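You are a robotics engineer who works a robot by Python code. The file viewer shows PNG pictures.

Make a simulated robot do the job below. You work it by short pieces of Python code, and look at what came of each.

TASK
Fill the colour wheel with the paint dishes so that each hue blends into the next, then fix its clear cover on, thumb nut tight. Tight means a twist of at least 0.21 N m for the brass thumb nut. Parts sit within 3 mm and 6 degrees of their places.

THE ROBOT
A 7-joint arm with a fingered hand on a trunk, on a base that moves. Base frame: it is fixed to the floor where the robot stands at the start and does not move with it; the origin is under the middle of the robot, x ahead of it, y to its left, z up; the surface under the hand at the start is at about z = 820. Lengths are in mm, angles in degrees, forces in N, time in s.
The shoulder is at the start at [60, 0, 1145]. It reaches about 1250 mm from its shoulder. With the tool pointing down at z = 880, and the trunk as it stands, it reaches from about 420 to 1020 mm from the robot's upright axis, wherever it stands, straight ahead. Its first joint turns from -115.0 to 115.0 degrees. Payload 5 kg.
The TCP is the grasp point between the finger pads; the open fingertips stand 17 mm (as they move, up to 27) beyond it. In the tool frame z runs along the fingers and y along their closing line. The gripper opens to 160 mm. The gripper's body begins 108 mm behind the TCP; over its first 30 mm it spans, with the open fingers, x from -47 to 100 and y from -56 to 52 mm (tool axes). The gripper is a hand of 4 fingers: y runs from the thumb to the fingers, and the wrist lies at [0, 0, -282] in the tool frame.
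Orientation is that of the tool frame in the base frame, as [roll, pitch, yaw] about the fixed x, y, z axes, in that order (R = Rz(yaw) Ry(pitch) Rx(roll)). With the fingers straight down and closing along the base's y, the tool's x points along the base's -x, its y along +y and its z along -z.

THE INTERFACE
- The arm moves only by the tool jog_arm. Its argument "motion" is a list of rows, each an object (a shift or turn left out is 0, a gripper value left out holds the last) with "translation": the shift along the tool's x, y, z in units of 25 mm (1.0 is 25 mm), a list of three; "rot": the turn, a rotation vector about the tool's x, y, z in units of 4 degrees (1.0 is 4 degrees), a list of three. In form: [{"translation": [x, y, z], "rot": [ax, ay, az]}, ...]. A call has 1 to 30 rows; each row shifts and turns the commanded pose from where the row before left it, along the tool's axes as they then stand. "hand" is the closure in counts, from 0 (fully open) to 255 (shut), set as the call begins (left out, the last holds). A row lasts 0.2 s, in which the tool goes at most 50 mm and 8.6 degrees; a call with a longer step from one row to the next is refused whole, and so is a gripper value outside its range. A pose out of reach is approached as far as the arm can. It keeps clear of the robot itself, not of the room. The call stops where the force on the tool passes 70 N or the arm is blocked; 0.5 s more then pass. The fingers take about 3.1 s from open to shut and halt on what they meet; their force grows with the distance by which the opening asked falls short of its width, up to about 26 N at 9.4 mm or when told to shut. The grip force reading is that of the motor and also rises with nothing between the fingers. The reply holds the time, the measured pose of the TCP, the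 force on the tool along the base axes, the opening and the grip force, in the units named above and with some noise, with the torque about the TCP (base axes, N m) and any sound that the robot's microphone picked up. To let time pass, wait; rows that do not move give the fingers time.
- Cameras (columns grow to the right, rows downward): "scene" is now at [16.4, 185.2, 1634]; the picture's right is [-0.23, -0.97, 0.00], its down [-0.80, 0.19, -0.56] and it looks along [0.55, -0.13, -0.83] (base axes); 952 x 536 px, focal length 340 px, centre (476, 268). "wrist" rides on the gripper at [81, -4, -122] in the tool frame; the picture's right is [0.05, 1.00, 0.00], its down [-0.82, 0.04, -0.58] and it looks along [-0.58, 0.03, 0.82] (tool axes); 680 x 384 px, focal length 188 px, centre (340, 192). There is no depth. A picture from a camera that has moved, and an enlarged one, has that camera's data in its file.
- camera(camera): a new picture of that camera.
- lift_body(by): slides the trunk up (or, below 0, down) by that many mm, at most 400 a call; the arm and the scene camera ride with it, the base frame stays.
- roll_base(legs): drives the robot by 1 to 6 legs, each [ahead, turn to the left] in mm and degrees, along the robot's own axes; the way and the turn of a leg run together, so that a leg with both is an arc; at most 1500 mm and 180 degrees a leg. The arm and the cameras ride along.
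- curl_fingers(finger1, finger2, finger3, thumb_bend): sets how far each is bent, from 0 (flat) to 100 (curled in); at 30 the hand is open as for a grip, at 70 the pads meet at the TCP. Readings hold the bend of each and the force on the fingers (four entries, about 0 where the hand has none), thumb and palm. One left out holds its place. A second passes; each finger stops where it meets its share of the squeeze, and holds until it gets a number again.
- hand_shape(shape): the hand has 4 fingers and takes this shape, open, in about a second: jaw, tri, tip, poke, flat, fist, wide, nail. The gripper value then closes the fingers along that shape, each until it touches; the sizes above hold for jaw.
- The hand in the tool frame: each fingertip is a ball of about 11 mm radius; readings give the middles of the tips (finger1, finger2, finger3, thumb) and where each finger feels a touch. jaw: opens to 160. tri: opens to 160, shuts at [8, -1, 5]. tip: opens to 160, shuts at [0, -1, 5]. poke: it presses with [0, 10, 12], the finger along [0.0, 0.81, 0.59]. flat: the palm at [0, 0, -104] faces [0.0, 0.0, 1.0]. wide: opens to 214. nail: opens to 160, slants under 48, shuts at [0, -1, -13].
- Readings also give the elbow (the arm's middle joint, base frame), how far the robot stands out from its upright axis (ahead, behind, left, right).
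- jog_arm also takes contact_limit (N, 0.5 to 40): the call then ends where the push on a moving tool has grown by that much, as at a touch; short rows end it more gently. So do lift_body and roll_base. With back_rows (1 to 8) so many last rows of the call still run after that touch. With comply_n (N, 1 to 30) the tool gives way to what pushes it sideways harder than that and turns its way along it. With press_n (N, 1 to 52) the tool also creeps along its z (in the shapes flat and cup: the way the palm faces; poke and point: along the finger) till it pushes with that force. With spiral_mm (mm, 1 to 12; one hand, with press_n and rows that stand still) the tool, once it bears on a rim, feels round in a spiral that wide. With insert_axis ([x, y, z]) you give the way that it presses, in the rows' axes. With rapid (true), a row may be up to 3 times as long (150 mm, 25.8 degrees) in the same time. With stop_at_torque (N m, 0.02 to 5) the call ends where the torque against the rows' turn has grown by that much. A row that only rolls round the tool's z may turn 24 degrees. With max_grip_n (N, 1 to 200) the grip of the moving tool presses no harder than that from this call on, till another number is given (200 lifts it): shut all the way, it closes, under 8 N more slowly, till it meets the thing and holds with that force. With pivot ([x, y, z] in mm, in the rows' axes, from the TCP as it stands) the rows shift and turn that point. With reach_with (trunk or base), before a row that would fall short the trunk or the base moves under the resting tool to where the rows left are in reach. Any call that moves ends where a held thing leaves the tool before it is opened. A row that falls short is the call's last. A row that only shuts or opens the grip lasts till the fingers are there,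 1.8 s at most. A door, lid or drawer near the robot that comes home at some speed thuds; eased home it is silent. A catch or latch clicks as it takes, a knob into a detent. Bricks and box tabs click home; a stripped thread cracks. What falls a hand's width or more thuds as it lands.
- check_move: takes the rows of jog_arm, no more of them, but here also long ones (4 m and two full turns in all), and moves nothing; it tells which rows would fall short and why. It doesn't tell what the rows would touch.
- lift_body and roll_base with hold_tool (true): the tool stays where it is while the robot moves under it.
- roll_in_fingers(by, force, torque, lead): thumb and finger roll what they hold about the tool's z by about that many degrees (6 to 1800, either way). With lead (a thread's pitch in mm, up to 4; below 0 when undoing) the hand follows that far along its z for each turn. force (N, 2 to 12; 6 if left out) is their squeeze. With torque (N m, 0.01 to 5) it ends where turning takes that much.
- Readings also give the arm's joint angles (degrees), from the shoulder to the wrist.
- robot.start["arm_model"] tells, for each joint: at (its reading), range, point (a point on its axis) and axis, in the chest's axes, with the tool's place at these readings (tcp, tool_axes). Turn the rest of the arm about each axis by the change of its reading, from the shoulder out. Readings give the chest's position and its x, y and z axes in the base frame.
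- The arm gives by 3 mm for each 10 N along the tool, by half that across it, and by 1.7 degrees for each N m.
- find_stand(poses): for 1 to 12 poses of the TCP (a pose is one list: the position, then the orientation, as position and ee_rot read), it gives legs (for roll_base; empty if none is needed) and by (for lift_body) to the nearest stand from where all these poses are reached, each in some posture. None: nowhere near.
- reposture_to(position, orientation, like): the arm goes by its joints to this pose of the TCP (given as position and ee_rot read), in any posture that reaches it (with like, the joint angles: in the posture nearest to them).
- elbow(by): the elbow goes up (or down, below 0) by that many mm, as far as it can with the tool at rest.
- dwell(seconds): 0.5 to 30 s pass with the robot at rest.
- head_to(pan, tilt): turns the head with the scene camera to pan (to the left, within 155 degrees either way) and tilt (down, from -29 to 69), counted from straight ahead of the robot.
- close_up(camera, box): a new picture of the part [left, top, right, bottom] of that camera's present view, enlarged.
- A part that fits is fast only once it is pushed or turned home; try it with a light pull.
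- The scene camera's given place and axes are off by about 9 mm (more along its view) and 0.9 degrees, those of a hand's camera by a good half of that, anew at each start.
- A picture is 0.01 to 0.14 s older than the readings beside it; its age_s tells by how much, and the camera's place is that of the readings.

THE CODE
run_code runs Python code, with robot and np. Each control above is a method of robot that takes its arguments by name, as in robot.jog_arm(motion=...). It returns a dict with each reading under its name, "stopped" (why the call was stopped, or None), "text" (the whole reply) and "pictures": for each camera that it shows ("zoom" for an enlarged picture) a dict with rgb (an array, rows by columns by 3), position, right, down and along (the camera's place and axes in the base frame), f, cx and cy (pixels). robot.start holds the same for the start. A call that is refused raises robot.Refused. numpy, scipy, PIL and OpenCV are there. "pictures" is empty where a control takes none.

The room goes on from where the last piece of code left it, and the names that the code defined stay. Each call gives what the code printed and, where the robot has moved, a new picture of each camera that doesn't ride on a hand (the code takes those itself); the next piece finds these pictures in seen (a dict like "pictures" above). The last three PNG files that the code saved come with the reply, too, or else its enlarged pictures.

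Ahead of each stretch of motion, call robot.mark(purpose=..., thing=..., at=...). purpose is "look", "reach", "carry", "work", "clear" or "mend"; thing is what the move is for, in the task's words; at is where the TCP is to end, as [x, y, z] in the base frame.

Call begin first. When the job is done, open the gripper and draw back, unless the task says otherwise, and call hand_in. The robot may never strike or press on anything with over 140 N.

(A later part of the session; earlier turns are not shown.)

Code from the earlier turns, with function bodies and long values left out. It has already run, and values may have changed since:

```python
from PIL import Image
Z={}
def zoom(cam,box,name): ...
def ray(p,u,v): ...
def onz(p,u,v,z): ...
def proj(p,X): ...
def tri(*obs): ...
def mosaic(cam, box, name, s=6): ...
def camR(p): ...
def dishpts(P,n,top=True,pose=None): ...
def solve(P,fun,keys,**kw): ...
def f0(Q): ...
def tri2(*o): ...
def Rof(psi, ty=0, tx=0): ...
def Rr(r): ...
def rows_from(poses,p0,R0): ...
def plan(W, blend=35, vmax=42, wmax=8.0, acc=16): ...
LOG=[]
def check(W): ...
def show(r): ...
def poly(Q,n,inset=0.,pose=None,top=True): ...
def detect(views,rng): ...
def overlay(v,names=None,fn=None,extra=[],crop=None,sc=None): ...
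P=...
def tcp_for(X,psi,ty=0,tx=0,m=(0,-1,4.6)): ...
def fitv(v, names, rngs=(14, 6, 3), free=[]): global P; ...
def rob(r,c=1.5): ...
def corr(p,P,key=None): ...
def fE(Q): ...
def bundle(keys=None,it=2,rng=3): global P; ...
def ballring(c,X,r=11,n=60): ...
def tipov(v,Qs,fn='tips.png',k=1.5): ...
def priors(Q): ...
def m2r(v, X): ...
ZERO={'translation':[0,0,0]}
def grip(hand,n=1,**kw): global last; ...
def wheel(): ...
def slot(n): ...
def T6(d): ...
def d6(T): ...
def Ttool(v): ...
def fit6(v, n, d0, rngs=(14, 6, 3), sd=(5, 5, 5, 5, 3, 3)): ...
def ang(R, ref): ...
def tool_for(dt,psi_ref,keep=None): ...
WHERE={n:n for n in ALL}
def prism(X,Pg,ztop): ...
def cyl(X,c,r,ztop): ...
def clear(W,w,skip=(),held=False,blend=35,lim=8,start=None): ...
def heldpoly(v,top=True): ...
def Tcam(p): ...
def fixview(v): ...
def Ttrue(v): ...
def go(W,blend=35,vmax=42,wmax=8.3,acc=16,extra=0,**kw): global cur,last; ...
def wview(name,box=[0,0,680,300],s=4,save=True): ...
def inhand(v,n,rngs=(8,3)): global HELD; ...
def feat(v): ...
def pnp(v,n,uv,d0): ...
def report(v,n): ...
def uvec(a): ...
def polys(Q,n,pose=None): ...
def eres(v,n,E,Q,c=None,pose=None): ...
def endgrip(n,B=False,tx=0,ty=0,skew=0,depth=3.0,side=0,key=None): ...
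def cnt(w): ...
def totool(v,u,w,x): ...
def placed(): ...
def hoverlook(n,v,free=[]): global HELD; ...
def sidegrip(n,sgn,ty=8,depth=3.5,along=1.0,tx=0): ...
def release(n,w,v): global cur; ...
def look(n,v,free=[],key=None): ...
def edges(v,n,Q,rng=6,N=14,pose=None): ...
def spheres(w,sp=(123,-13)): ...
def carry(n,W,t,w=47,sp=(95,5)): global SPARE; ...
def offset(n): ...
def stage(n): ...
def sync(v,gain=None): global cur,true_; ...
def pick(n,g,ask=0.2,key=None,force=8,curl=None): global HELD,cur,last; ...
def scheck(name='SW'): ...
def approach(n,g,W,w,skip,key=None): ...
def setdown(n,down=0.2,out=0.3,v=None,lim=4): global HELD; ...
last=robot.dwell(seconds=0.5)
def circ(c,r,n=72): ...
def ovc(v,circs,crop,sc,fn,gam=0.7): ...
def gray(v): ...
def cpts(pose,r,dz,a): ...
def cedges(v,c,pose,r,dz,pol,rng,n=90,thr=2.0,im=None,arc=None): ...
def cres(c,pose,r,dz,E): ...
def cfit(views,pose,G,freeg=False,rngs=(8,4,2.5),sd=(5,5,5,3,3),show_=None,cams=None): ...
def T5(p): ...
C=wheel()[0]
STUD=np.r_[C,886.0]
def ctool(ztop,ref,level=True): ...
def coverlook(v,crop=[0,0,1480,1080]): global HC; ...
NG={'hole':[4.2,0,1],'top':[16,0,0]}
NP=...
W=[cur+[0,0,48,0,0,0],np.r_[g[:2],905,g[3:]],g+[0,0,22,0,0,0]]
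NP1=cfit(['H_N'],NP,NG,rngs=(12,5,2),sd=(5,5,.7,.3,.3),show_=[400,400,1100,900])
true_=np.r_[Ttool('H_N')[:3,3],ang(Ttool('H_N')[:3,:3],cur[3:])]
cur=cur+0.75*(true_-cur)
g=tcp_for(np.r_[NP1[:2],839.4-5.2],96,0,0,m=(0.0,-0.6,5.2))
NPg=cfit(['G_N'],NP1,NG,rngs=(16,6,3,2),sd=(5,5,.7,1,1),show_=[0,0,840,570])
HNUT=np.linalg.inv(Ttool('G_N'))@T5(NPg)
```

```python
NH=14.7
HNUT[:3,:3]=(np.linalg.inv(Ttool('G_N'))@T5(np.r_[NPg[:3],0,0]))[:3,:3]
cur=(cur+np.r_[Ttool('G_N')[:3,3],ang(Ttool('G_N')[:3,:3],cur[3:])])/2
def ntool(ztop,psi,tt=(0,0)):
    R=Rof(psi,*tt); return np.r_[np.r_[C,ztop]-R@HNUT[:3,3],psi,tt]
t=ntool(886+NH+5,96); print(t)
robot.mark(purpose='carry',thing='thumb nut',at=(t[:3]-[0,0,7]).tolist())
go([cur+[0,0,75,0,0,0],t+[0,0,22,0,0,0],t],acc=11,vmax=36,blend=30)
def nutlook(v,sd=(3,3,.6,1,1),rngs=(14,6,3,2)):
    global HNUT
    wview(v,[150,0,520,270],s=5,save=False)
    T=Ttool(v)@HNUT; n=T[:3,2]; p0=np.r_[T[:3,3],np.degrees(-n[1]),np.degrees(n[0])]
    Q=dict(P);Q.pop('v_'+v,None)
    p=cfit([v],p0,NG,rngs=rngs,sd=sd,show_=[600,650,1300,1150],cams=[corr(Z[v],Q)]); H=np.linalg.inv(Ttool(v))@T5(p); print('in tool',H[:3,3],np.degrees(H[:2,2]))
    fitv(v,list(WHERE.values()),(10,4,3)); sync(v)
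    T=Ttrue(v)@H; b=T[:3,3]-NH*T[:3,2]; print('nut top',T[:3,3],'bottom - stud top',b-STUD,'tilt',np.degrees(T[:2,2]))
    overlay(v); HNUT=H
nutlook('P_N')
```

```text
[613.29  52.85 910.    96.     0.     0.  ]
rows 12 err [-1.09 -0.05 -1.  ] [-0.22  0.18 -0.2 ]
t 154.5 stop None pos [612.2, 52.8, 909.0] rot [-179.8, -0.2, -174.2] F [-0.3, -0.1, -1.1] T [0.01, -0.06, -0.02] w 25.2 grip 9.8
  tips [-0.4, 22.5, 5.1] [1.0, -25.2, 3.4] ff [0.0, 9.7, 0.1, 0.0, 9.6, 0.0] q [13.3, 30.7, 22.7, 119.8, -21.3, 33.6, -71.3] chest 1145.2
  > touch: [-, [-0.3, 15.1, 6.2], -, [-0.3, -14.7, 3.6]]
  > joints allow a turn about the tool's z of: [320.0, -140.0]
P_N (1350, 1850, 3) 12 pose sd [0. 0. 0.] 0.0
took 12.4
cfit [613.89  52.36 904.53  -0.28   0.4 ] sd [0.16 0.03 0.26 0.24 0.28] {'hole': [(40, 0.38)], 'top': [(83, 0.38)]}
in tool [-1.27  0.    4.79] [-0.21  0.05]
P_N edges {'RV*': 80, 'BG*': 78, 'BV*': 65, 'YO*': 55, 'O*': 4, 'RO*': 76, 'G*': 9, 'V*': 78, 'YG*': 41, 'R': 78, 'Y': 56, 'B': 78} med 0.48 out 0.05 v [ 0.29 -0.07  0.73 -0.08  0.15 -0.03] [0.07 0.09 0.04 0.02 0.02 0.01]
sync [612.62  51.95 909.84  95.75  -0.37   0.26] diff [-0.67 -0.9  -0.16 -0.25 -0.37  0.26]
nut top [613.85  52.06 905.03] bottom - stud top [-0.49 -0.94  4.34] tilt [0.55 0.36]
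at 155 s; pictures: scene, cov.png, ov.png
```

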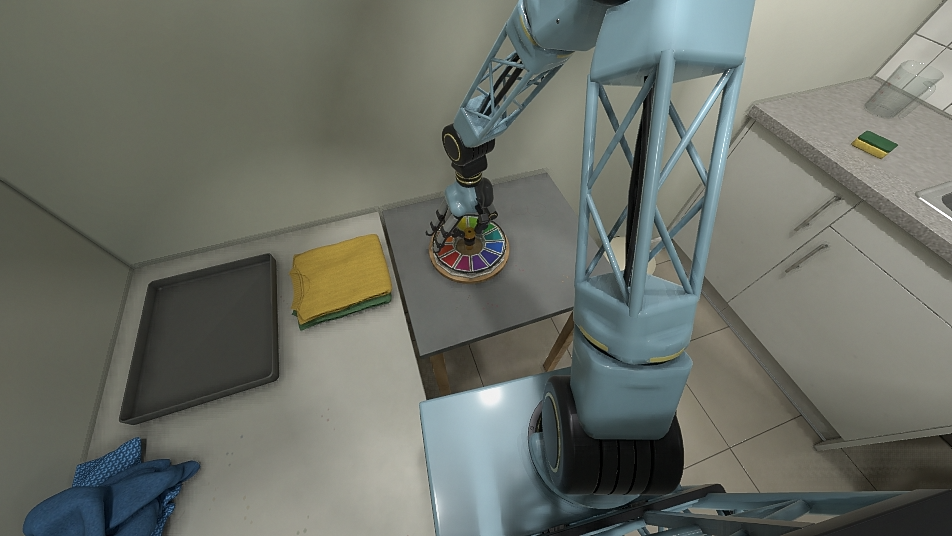

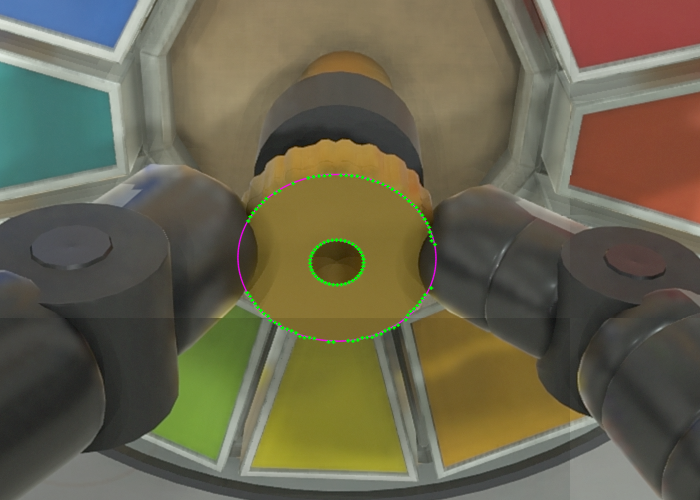

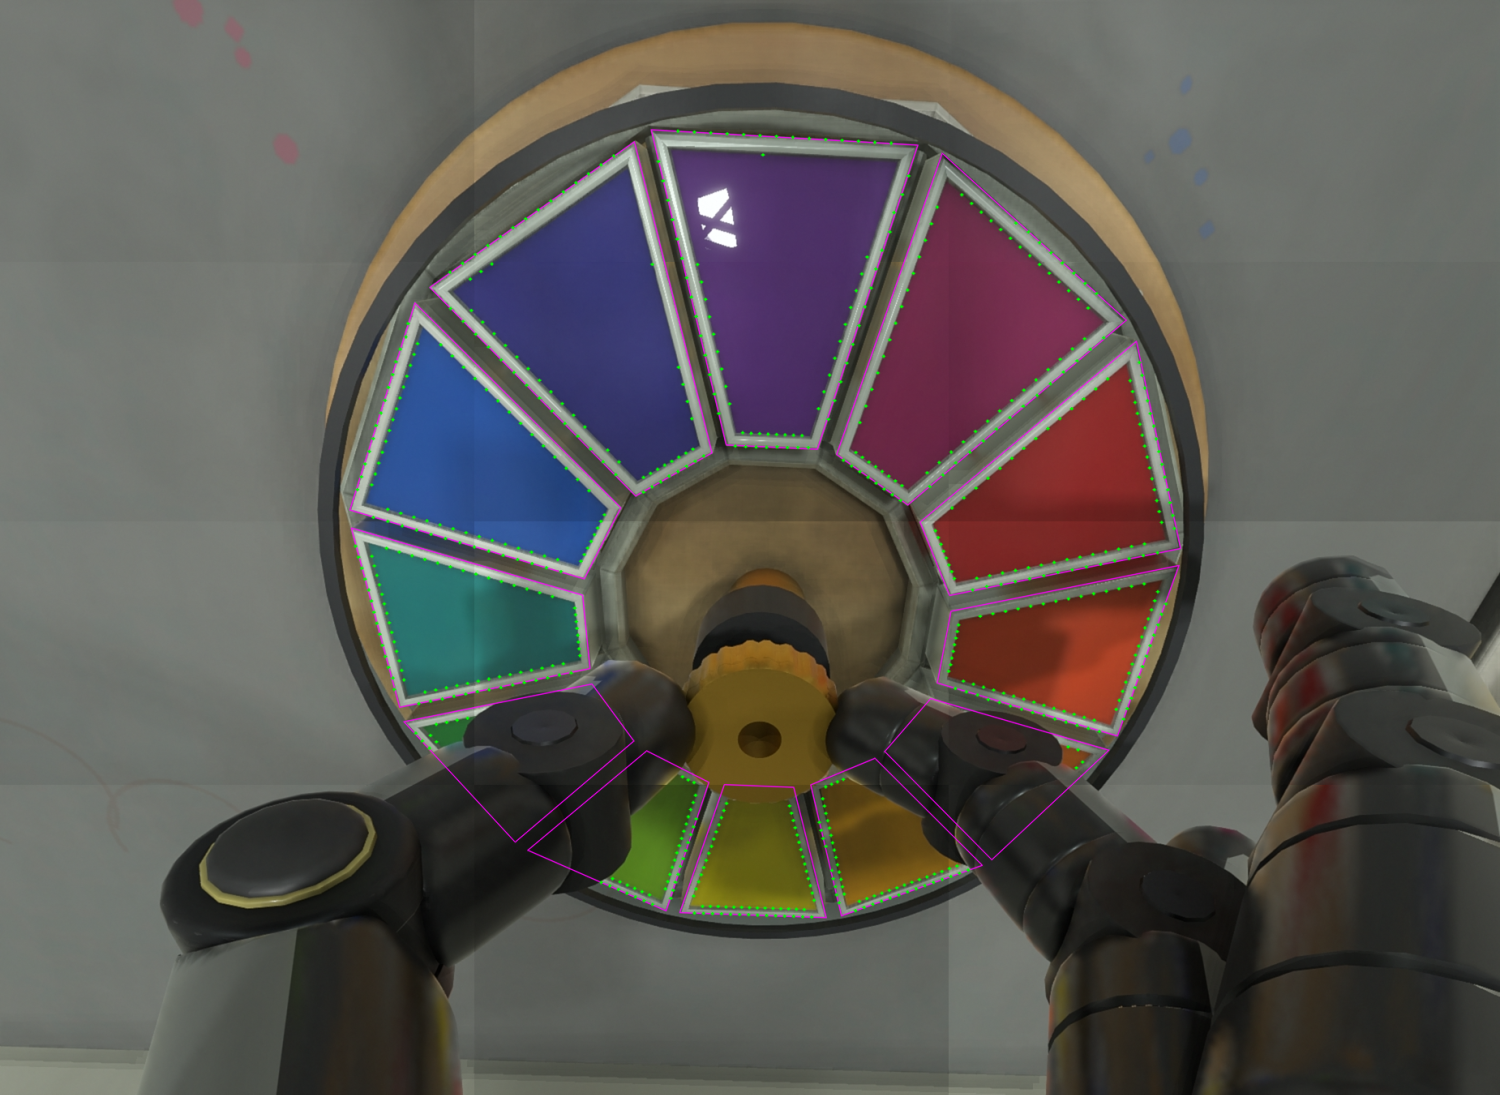

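```python
t=ntool(886+NH-7,95.8); print(t-cur)
go([np.r_[t[:2],cur[2]-2.2,t[3:]],t],blend=1.5,acc=0.9,vmax=1.1,wmax=0.22,contact_limit=3,extra=2)
nutlook('Q_N',sd=(3,3,1,1,1))
```

```text
[  0.16   0.59 -11.38  -0.01   0.28  -0.19]
rows 14 err [ 0.86 -0.17  3.11] [ 0.09  0.11 -0.1 ]
t 157.0 stop stopped in row 10: the force on the tool changed by as much as was asked; the commanded pose now lies on the row's line, as far along as the tool got pos [613.8, 52.6, 901.6] rot [179.9, -0.1, -174.3] F [-1.0, 0.4, -3.6] T [0.02, 0.02, 0.01] w 25.2 grip 9.8
  tips [-0.4, 22.5, 5.1] [-0.1, -25.9, 3.8] ff [0.0, 9.9, 0.0, 0.1, 10.0, 0.0] q [13.4, 31.5, 22.6, 119.8, -21.4, 32.6, -71.3] chest 1145.2
  > touch: [-, [-0.1, 15.2, 6.3], -, [-0.1, -15.4, 3.4]]
  > joints allow a turn about the tool's z of: [320.0, -140.0]
  > stopped in row 10: the force on the tool changed by as much as was asked; the commanded pose now lies on the row's line, as far along as the tool got
Q_N (1350, 1850, 3) 12 pose sd [0. 0. 0.] 0.0
took 12.8
cfit [614.92  52.79 896.65   0.04   0.32] sd [0.15 0.03 0.25 0.22 0.26] {'hole': [(40, 0.36)], 'top': [(85, 0.25)]}
in tool [-1.21 -0.18  4.97] [-0.27  0.09]
Q_N edges {'RV*': 81, 'BG*': 78, 'BV*': 62, 'YO*': 68, 'O*': 4, 'RO*': 76, 'G*': 10, 'V*': 80, 'YG*': 46, 'R': 78, 'Y': 64, 'B': 78} med 0.51 out 0.05 v [-0.33  0.17  0.32 -0.    0.1   0.  ] [0.06 0.08 0.04 0.02 0.02 0.01]
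sync [613.16  53.   901.79  95.76  -0.15  -0.16] diff [-0.64  0.4   0.19  0.06 -0.05 -0.06]
nut top [614.37  52.95 896.82] bottom - stud top [ 0.05  0.06 -3.88] tilt [ 0.42 -0.03]
at 157 s; pictures: scene, cov.png, ov.png
```

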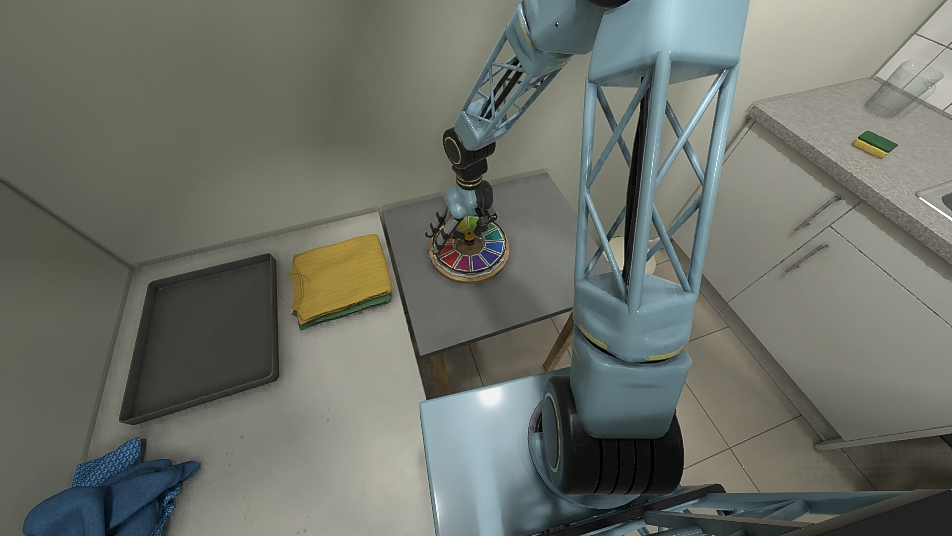

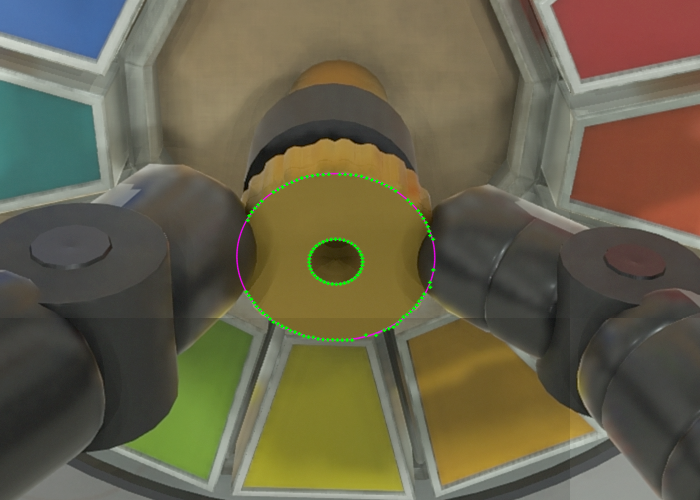

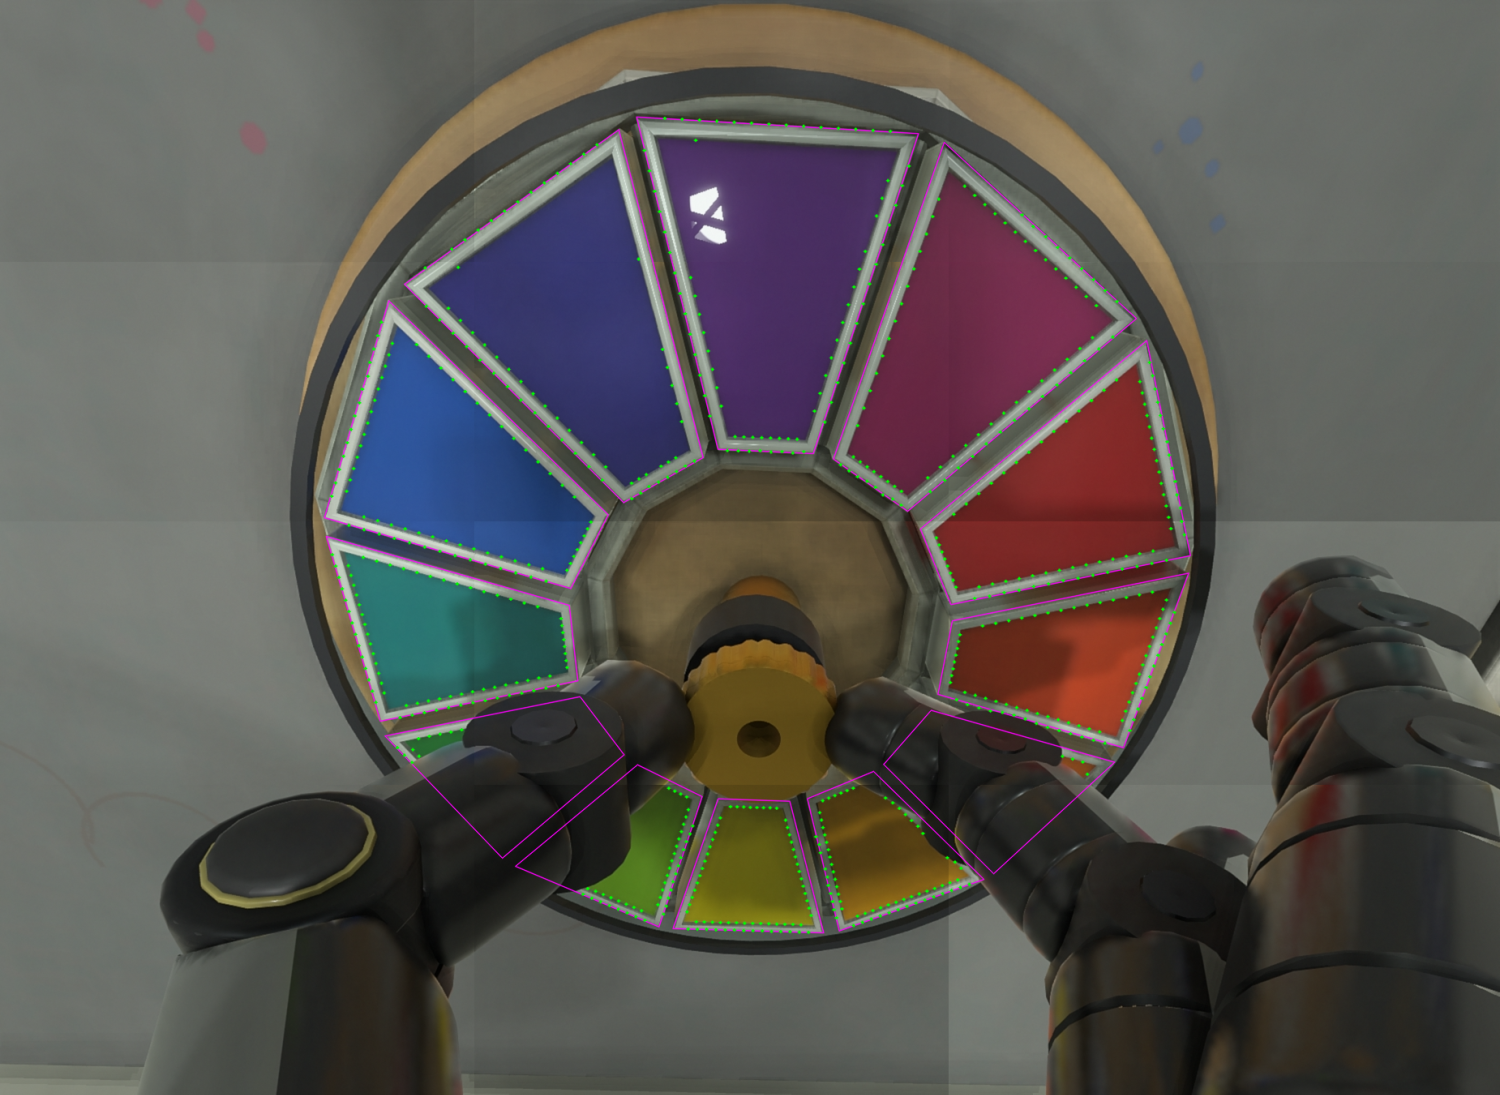

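```python
robot.mark(purpose='work',thing='thumb nut',at=[float(C[0]),float(C[1]),892.0])
p0=cur.copy(); t=np.r_[C+(Rof(95.8)@np.array([0,0.6,0]))[:2],896.8+5.0-4.8,95.8,0,0]; print(t-cur)
T=[p0,p0,p0]+[p0+(t-p0)*f for f in (.25,.7,1)]
last=robot.jog_arm(motion=rows_from([(w[:3],Rof(*w[3:])) for w in T],cur[:3],Rof(*cur[3:])),hand=cnt(38)); cur=t; show(last)
if not last['stopped']:
    last=robot.roll_in_fingers(by=360,force=6,torque=0.3,lead=1.25); print(last['text'])
    cur[2]=last['position'][2]
    H0_=HNUT.copy(); HNUT[:3,3]=[0,-0.6,0.3]
    nutlook('R1_N',sd=(3,3,3,.5,.5),rngs=(20,8,3,2))
```

```text
[ 0.99  0.5  -4.79  0.04  0.15  0.16]
t 159.5 stop None pos [613.0, 53.6, 896.4] rot [180.0, 0.4, -174.4] F [-1.1, 1.0, 0.7] T [0.0, -0.01, 0.02] w 34.8 grip 0.0
  tips [0.0, 28.6, 6.5] [0.5, -30.2, 5.6] ff [0.0, 0.0, 0.0, 0.1, 0.0, 0.0] q [12.8, 31.8, 22.0, 120.1, -22.0, 31.5, -70.6] chest 1145.2
  > joints allow a turn about the tool's z of: [320.0, -140.0]
time_s: 180.8
position: [612.8, 52.4, 894.4]
ee_rot: [180.0, -0.4, 5.7]
wrist_force: [0.1, 0.0, 0.5]
mean force: [0.1, -0.15, 0.13]
ft_torque: [0.0, 0.0, 0.03]
width: 36.7
finger_force: 0.0
shape: tip
bend: [1.0, 61.0, 1.0, 61.0]
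finger forces: [0.1, 0.0, 0.1, 0.1, 0.1, 0.0]
fingertips: [[30.3, 125.1, -14.5], [-0.5, 29.4, 6.3], [-29.8, 125.1, -15.0], [0.5, -32.0, 3.9]]
joint angles: [-24.4, 32.2, -22.9, 120.0, 23.3, 31.6, 69.1]
elbow: [337.5, 108.3, 1547.4]
trunk travel left (down, up): [-500.0, 490.0]
robot x, y, heading: [-2.0, -0.7, 0.2]
stands out: [720.0, 310.0, 350.0, 350.0]
chest position: [-0.4, 0.3, 1145.2]
chest axes: [[1.0, 0.0, -0.0001], [0.0, 1.0, -0.0001], [0.0001, 0.0001, 1.0]]
head pan, tilt: [-13.6, 55.8]
fingers rolled: 360.0
strokes: 3
R1_N (1350, 1850, 3) 12 pose sd [0. 0. 0.] 0.0
took 14.3
cfit [613.67  52.11 895.6    0.12  -0.3 ] sd [0.1  0.02 0.15 0.18 0.18] {'hole': [(34, 0.15)], 'top': [(114, 0.21)]}
in tool [ 0.11  0.18 -0.77] [0.04 0.11]
R1_N edges {'RV*': 48, 'BG*': 52, 'BV*': 74, 'YO*': 75, 'O*': 78, 'RO*': 67, 'G*': 41, 'V*': 64, 'YG*': 69, 'R': 2, 'Y': 80, 'B': 6} med 0.55 out 0.04 v [ 0.09  0.86  0.59 -0.04 -0.11  0.04] [0.06 0.08 0.04 0.02 0.02 0.01]
sync [613.9   52.99 895.27 275.72  -0.46  -0.08] diff [ -0.25  -0.51   0.87 179.92  -0.46  -0.08]
nut top [614.02  52.82 896.04] bottom - stud top [-0.08 -0.06 -4.66] tilt [-0.42 -0.07]
at 181 s; pictures: scene, cov.png, ov.png
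```

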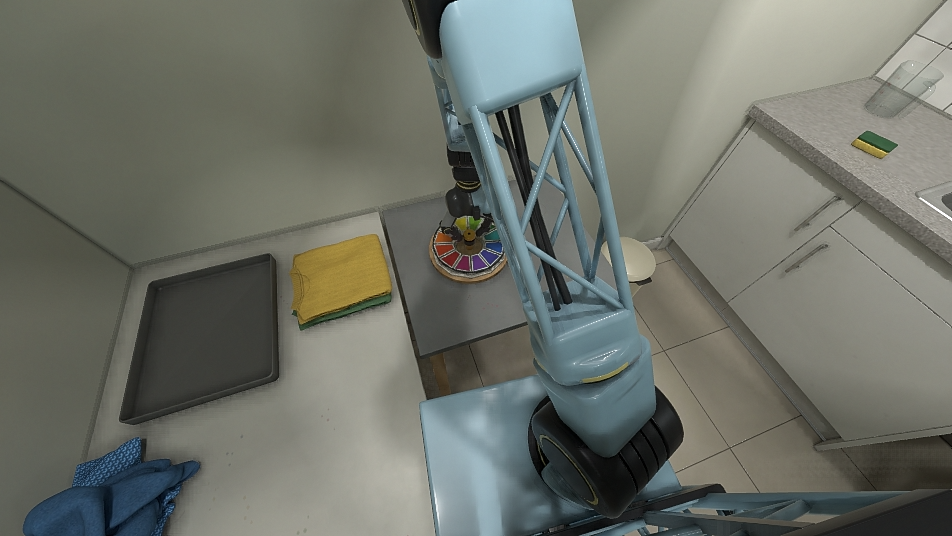

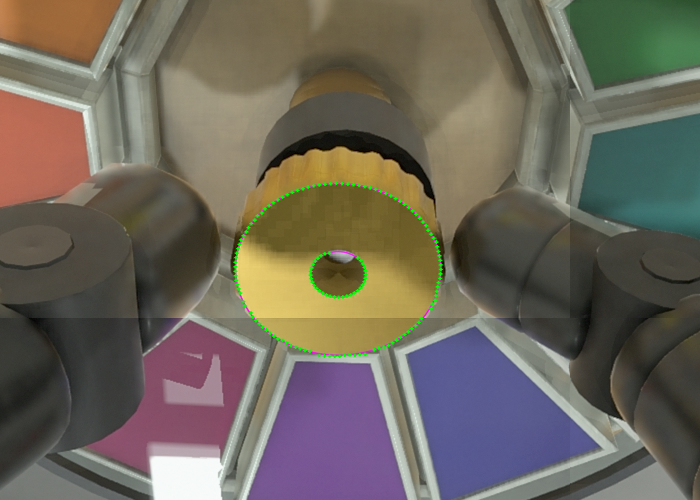

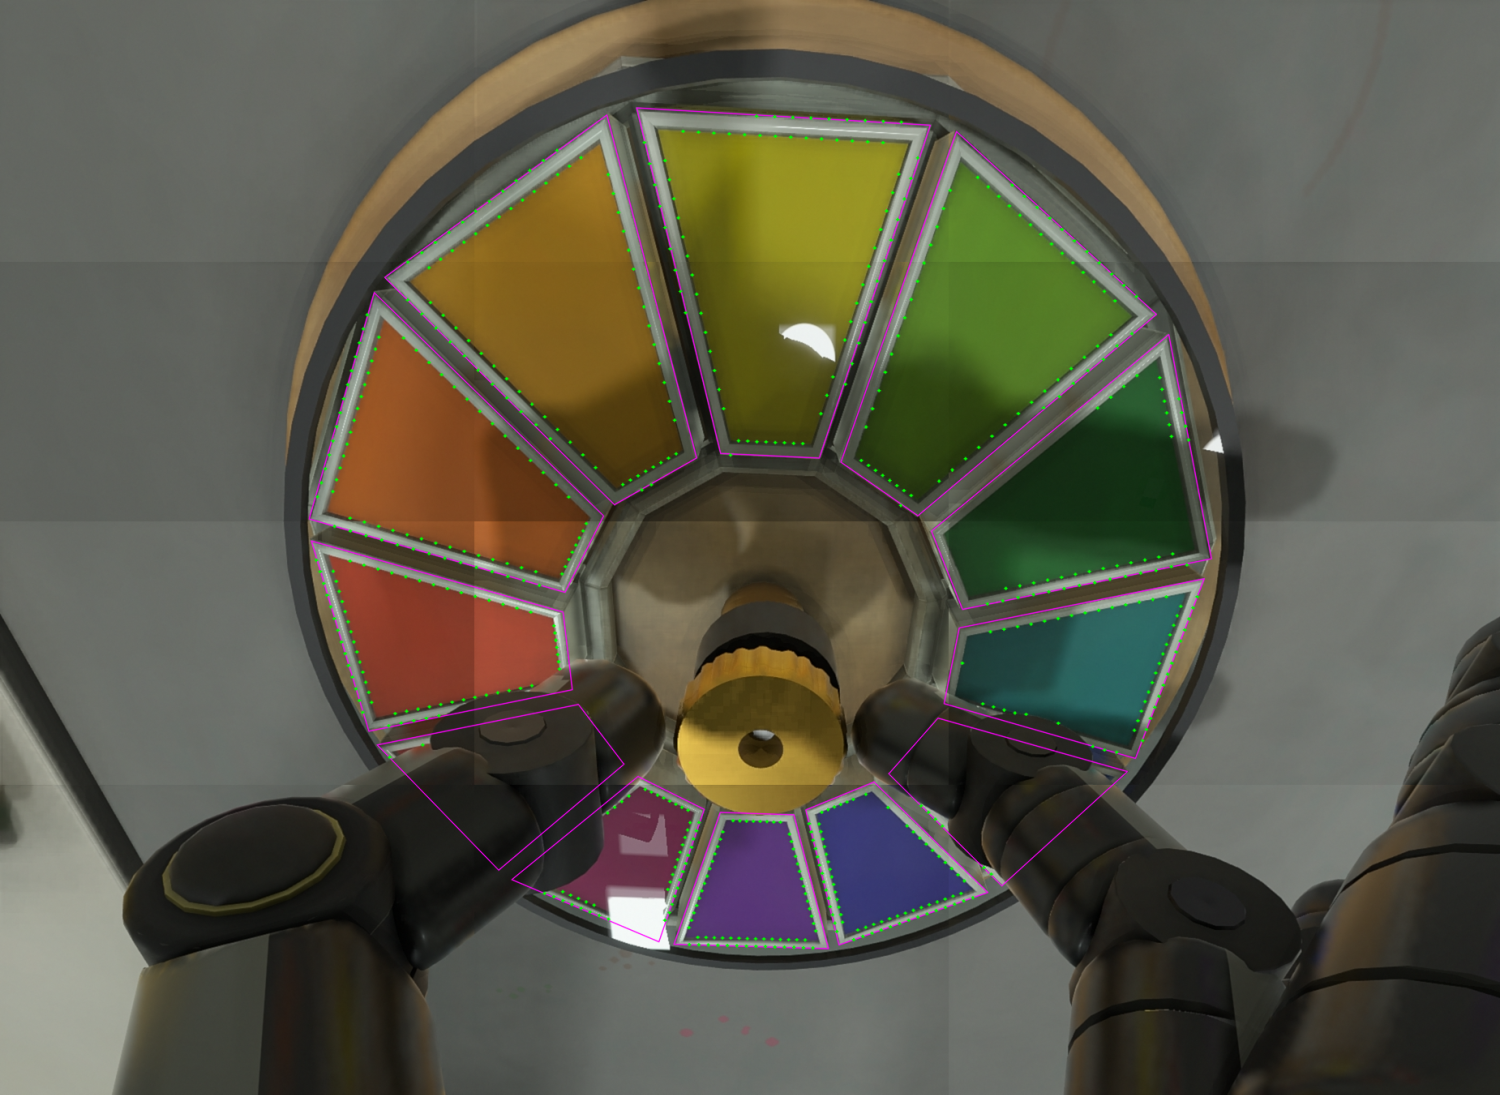

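```python
cur[3]-=360
last=robot.roll_in_fingers(by=900,force=6,torque=0.3,lead=1.25); print(last['text'])
def resync():
    global cur
    R=Rr(last); cur=np.r_[last['position'],ang(R,[np.degrees(np.arctan2(R[1,1],R[0,1])),0,0])]
resync(); HNUT[:3,3]=[0,0,-0.7]
nutlook('R2_N',sd=(3,3,3,.5,.5),rngs=(20,8,3,2))
```

```text
time_s: 244.5
position: [614.2, 53.9, 891.5]
ee_rot: [-179.8, -0.2, 5.0]
wrist_force: [0.2, 0.8, 0.3]
mean force: [-0.04, 0.02, 0.21]
ft_torque: [-0.01, 0.01, -0.01]
width: 35.3
finger_force: 0.1
shape: tip
bend: [2.0, 61.0, 2.0, 61.0]
finger forces: [0.0, 0.0, 0.0, 0.0, 0.0, 0.0]
fingertips: [[29.1, 123.4, -14.7], [0.1, 29.6, 6.1], [-29.8, 124.6, -15.5], [0.5, -32.0, 3.9]]
joint angles: [-22.6, 32.3, -20.9, 119.9, 22.2, 31.2, 70.6]
elbow: [345.7, 103.1, 1542.8]
trunk travel left (down, up): [-500.0, 490.0]
robot x, y, heading: [-2.0, -0.7, 0.2]
stands out: [720.0, 310.0, 350.0, 350.0]
chest position: [-0.4, 0.2, 1145.2]
chest axes: [[1.0, 0.0, -0.0001], [0.0, 1.0, -0.0001], [0.0001, 0.0001, 1.0]]
head pan, tilt: [-13.6, 55.8]
fingers rolled: 900.0
strokes: 7
R2_N (1350, 1850, 3) 12 pose sd [0. 0. 0.] 0.0
took 13.4
cfit [614.55  52.97 893.16   0.13  -0.39] sd [0.09 0.02 0.14 0.17 0.17] {'hole': [(30, 0.11)], 'top': [(116, 0.17)]}
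in tool [ 0.52  0.57 -1.36] [-0.24 -0.21]
R2_N edges {'RV*': 48, 'BG*': 49, 'BV*': 77, 'YO*': 74, 'O*': 78, 'RO*': 58, 'G*': 42, 'V*': 64, 'YG*': 68, 'Y': 80, 'B': 6} med 0.54 out 0.04 v [-0.73  0.02  0.01 -0.03 -0.12  0.07] [0.06 0.07 0.04 0.02 0.02 0.01]
sync [613.54  53.36 891.64 -84.92  -0.28   0.26] diff [-0.66 -0.54  0.14  0.08 -0.08  0.06]
nut top [614.1   52.83 893.01] bottom - stud top [ 0.03 -0.05 -7.69] tilt [-0.51 -0.1 ]
at 245 s; pictures: scene, cov.png, ov.png
```

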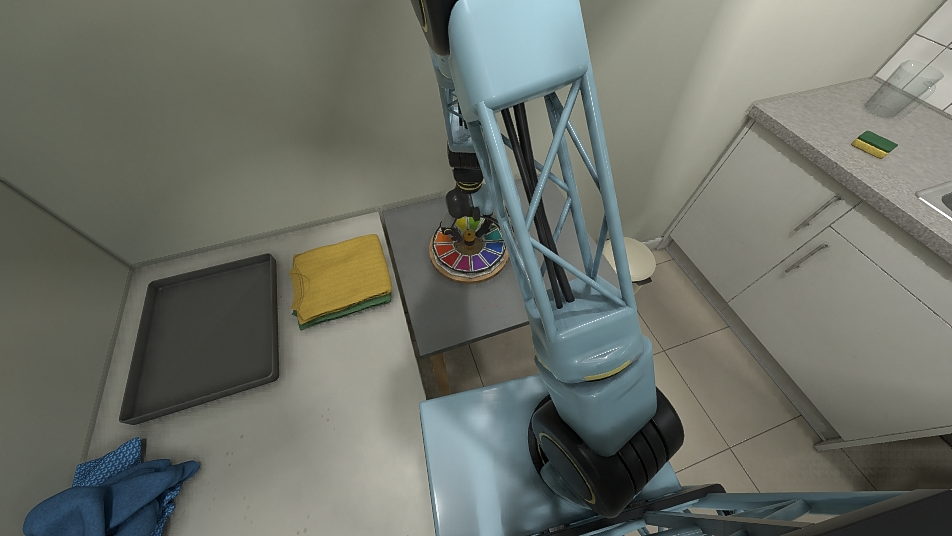

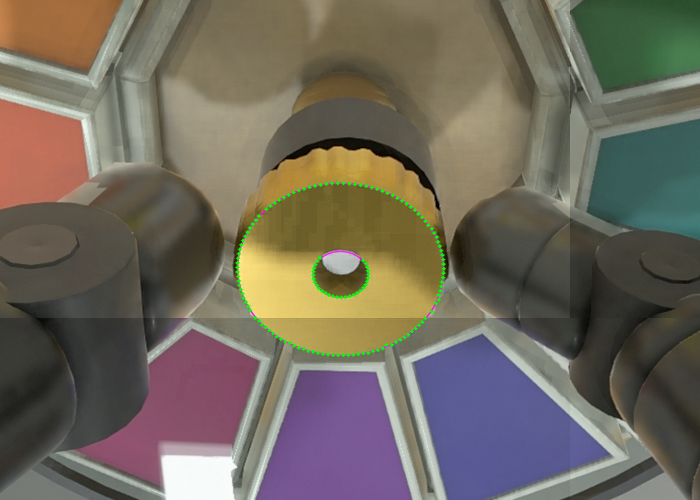

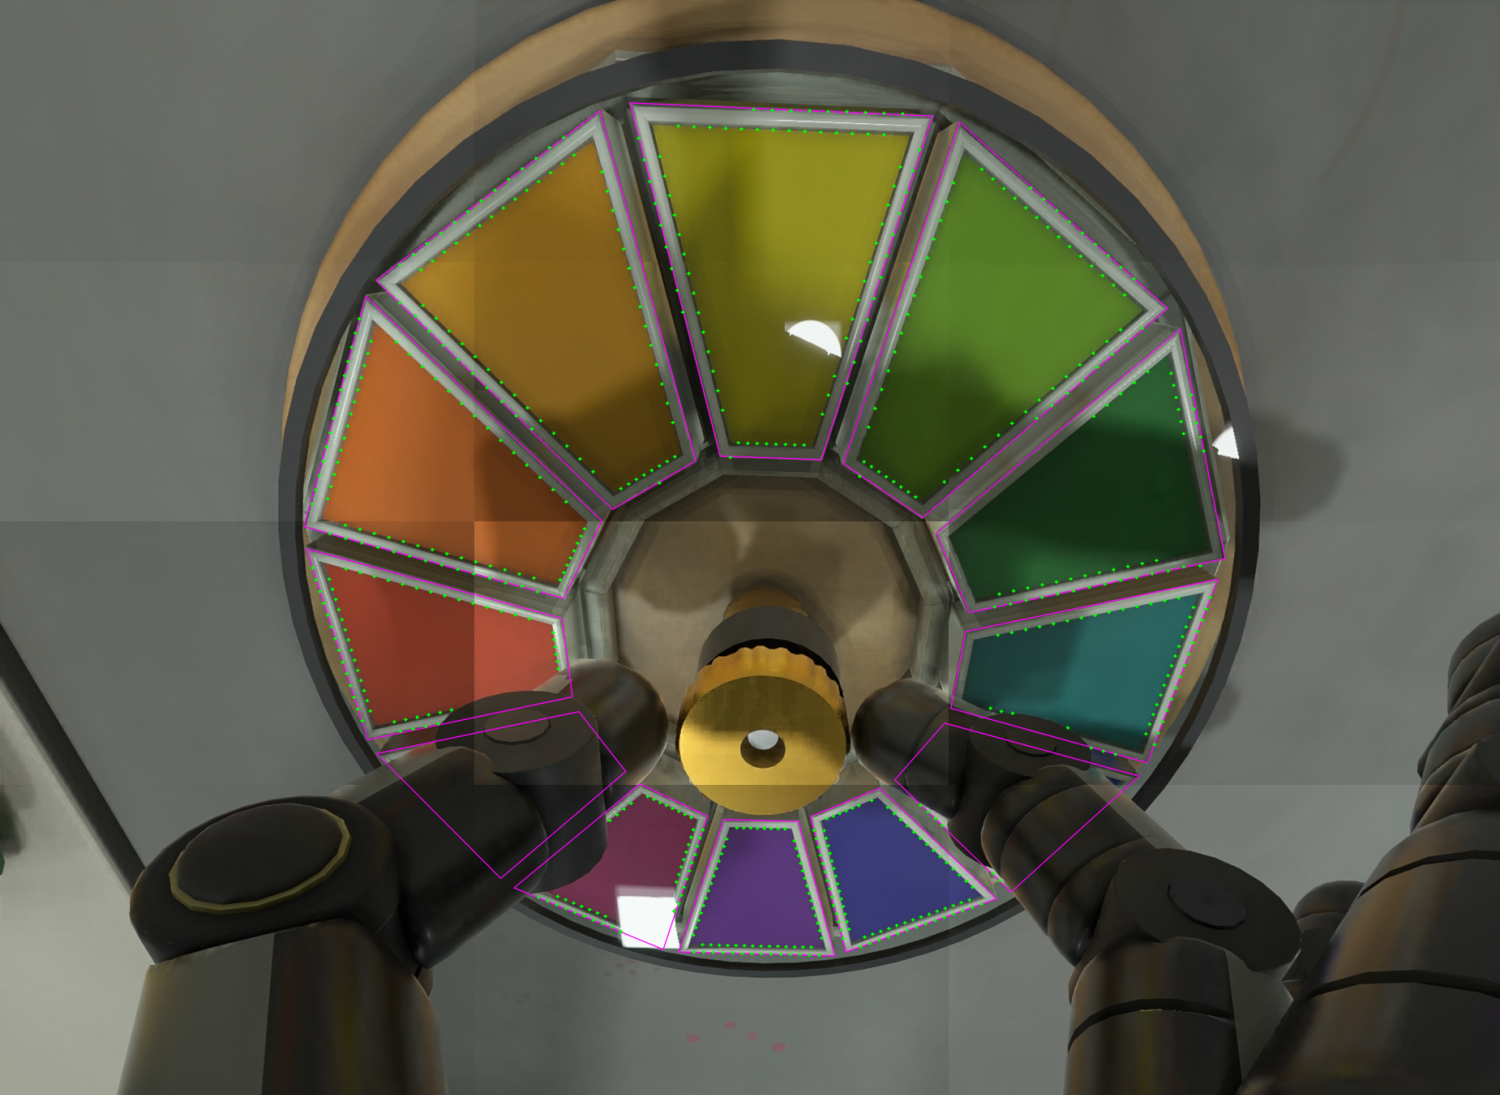

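```python
def rollrows(a,step=20):
    n=1
    while True:
        v=np.minimum(np.minimum(8*(np.arange(n)+0.7),8*(np.arange(n)[::-1]+0.6)),step)
        if v.sum()>=abs(a): break
        n+=1
    return [{'rot':[0,0,float(x)/4]} for x in v*a/v.sum()]
def jog(rows,**kw):
    global last
    last=robot.jog_arm(motion=rows,**kw); LOG.append(last); show(last); resync(); print('  psi',round(cur[3],1)); return last
robot.mark(purpose='work',thing='thumb nut',at=[float(C[0]),float(C[1]),893.0])
jog([{'translation':[0.45/25,0.4/25,-1.4/25]}]+rollrows(-225,22),hand=cnt(40))
if not last['stopped']:
    jog([ZERO]*4,hand=255,max_grip_n=8)
    jog(rollrows(275,14),stop_at_torque=0.1)
```

```text
t 247.8 stop None pos [614.8, 54.3, 892.4] rot [-179.6, 0.1, -129.8] F [0.8, 0.0, -0.4] T [0.01, 0.01, -0.01] w 38.1 grip 0.1
  tips [-0.3, 29.4, 6.9] [0.3, -33.2, 4.1] ff [0.1, 0.1, 0.0, 0.0, 0.1, 0.0] q [23.4, 35.6, 35.3, 119.8, -36.0, 35.1, -103.0] chest 1145.2
  > joints allow a turn about the tool's z of: [360.0, -90.0]
  psi 140.2
t 249.7 stop None pos [614.2, 53.0, 891.6] rot [-179.8, 0.1, -130.0] F [-1.3, -0.4, -0.1] T [0.06, 0.06, -0.03] w 24.4 grip 7.8
  tips [0.0, 24.6, 6.8] [-0.1, -24.9, 3.8] ff [0.0, 8.2, 0.0, 0.1, 7.7, 0.2] q [23.4, 35.6, 35.3, 119.8, -36.0, 35.1, -102.8] chest 1145.2
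  > mean force: [-0.23, 0.0, 0.0]
  > touch: [-, [-0.3, 15.8, 7.6], -, [0.1, -15.2, 3.4]]
  > joints allow a turn about the tool's z of: [360.0, -90.0]
  psi 140.0
t 254.8 stop None pos [614.7, 52.3, 892.8] rot [-179.9, -0.2, -45.0] F [1.8, -1.5, -0.7] T [-0.04, 0.0, 0.05] w 24.2 grip 8.6
  tips [0.0, 24.6, 6.8] [-0.1, -24.9, 3.8] ff [0.1, 7.7, 0.0, 0.0, 7.9, 0.1] q [-33.1, 35.1, -33.8, 119.9, 34.2, 34.5, 110.2] chest 1145.2
  > touch: [-, [-0.7, 16.5, 6.9], -, [-0.1, -15.2, 3.5]]
  > joints allow a turn about the tool's z of: [90.0, -360.0]
  psi -135.0
at 255 s; pictures: scene
```

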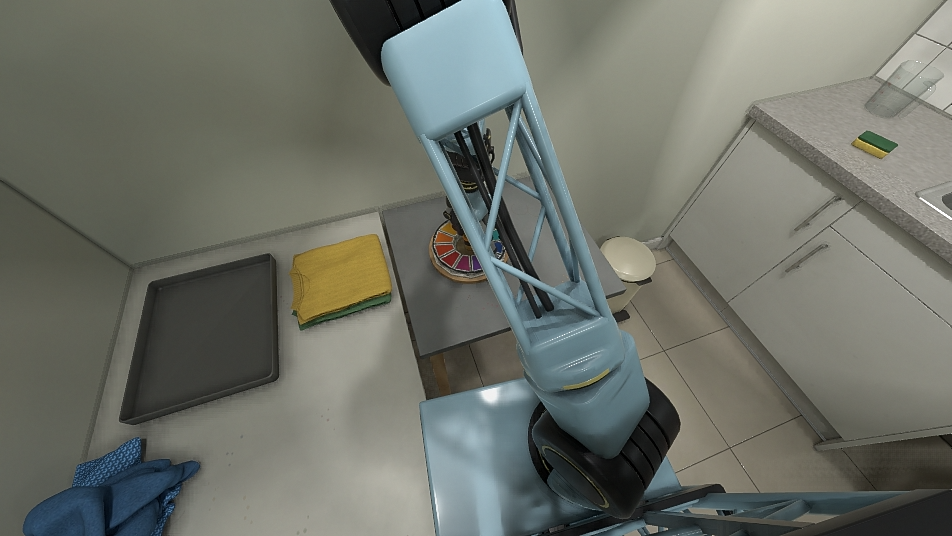

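```python
HNUT[:3,3]=[0,0,0.6]
nutlook('R3_N',sd=(3,3,3,.5,.5),rngs=(16,8,3,2)); resync()
```

```text
R3_N (1350, 1850, 3) 12 pose sd [0. 0. 0.] 0.0
took 20.1
cfit [613.8   52.8  891.18  -0.6   -0.38] sd [0.09 0.09 0.2  0.2  0.2 ] {'hole': [(31, 0.26)], 'top': [(95, 0.16)]}
in tool [-0.37  0.01  1.72] [-0.53 -0.27]
R3_N edges {'RV*': 78, 'BG*': 82, 'BV*': 26, 'YO*': 78, 'O*': 31, 'RO*': 39, 'G*': 92, 'V*': 28, 'YG*': 73, 'R': 64, 'Y': 82, 'B': 75} med 0.67 out 0.05 v [ 0.58  0.38  0.75  0.02 -0.04  0.42] [0.06 0.06 0.04 0.02 0.02 0.01]
sync [ 614.31   52.55  893.64 -134.55   -0.18    0.16] diff [-0.39  0.25  0.84  0.45  0.02  0.06]
nut top [614.05  52.8  891.91] bottom - stud top [-0.05 -0.25 -8.78] tilt [-0.42  0.57]
at 255 s; pictures: cov.png, ov.png
```

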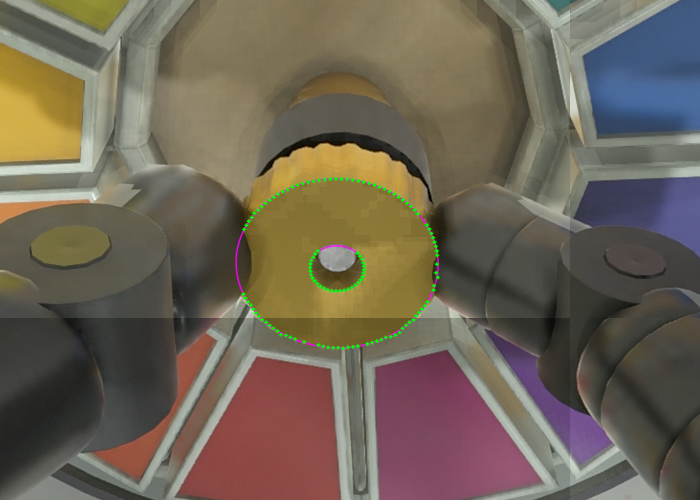

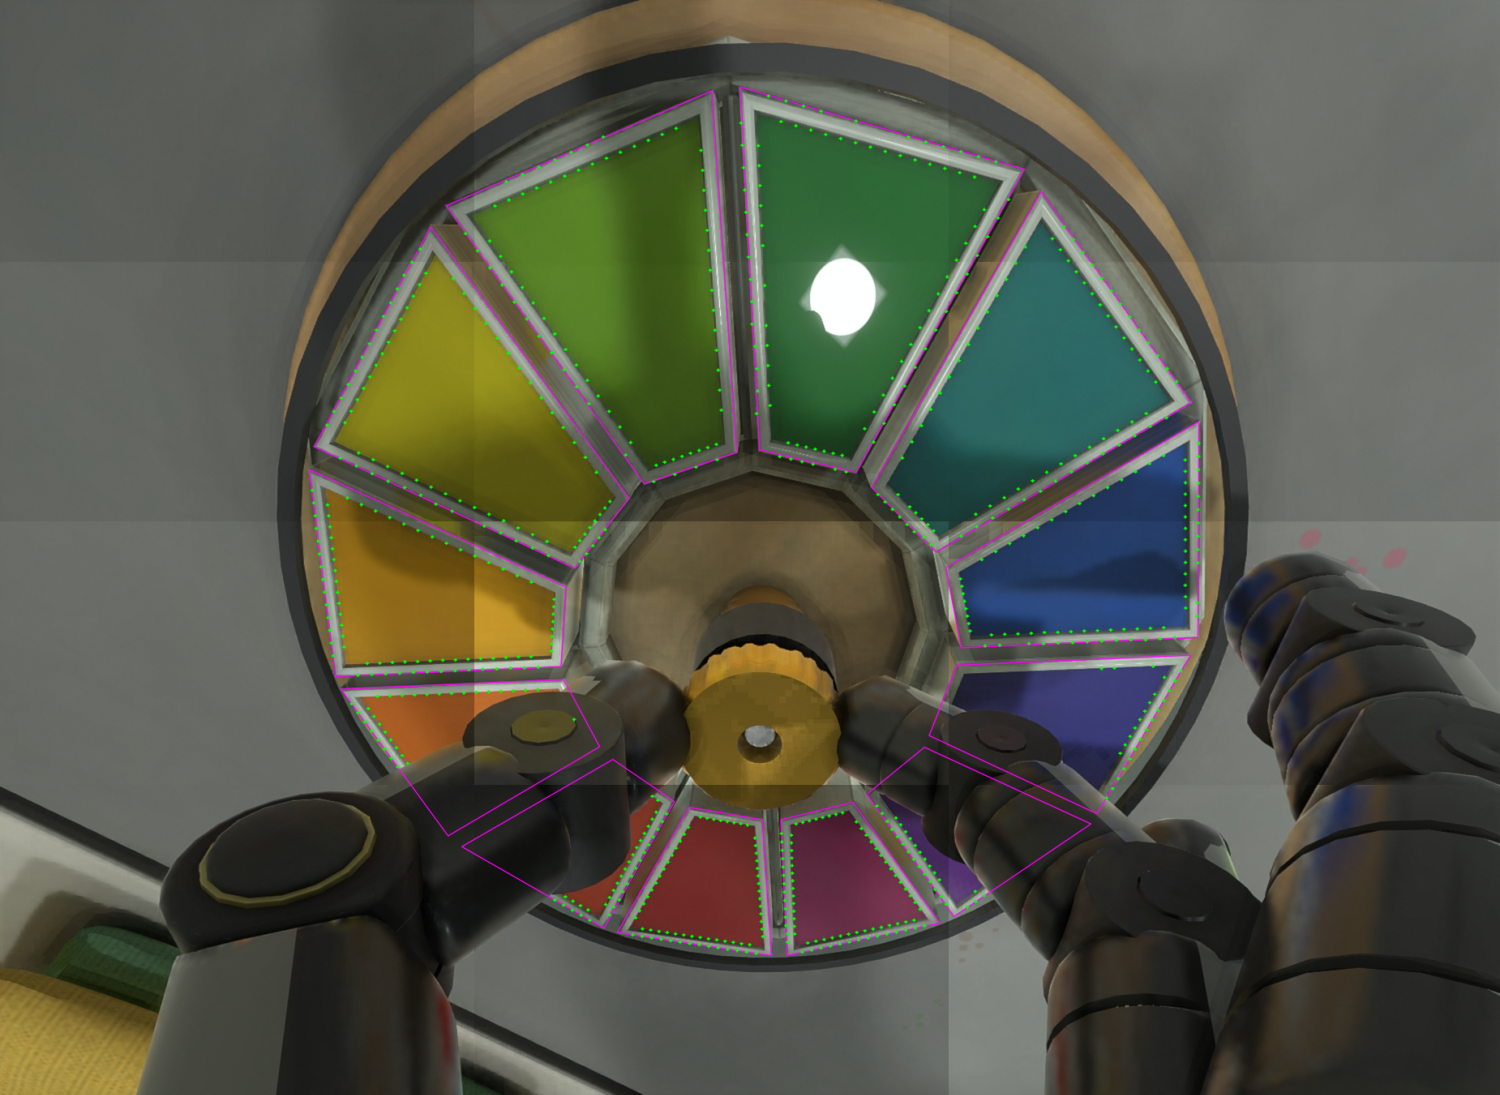

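```python
jog([ZERO]*3+[{'translation':[0,0,1.0/25]}]+rollrows(-255,22),hand=cnt(40))
scheck('SW4')
p=zoom('scene',[449,222,489,252],'nutz')
```

```text
t 259.8 stop None pos [613.5, 53.1, 891.5] rot [-179.9, 0.0, -149.6] F [-0.3, 0.2, 0.0] T [0.04, -0.02, 0.01] w 40.2 grip 0.0
  tips [0.7, 29.6, 6.3] [-0.5, -33.1, 4.2] ff [0.0, 0.0, 0.1, 0.1, 0.0, 0.0] q [19.8, 34.4, 30.7, 119.8, -31.3, 33.7, -87.2] chest 1145.2
  > joints allow a turn about the tool's z of: [340.0, -110.0]
  psi 120.4
SW4 (510, 600, 3) 1 pose sd [0. 0. 0.] 0.0
RV [ 0.66  0.31 -0.47] 122 rms 0.39
BG [-0.66 -0.11 -0.  ] 110 rms 0.29
BV [-0.4  -0.64 -0.1 ] 102 rms 0.21
O [ 0.87 -0.34 -0.06] 26 rms 0.48
RO [ 0.38 -0.31 -0.47] 37 rms 0.23
G [0.25 0.27 0.01] 56 rms 0.1
V [0.58 0.15 0.11] 102 rms 0.44
R [ 0.22  0.01 -0.14] 67 rms 0.42
B [-0.03 -0.09  0.05] 102 rms 0.21
nutz 16.00 times; it has an f, cx and cy of its own 5433.3 588.0 764.0 (536, 952, 3)
at 260 s; pictures: scene, sw.png, nutz.png
```

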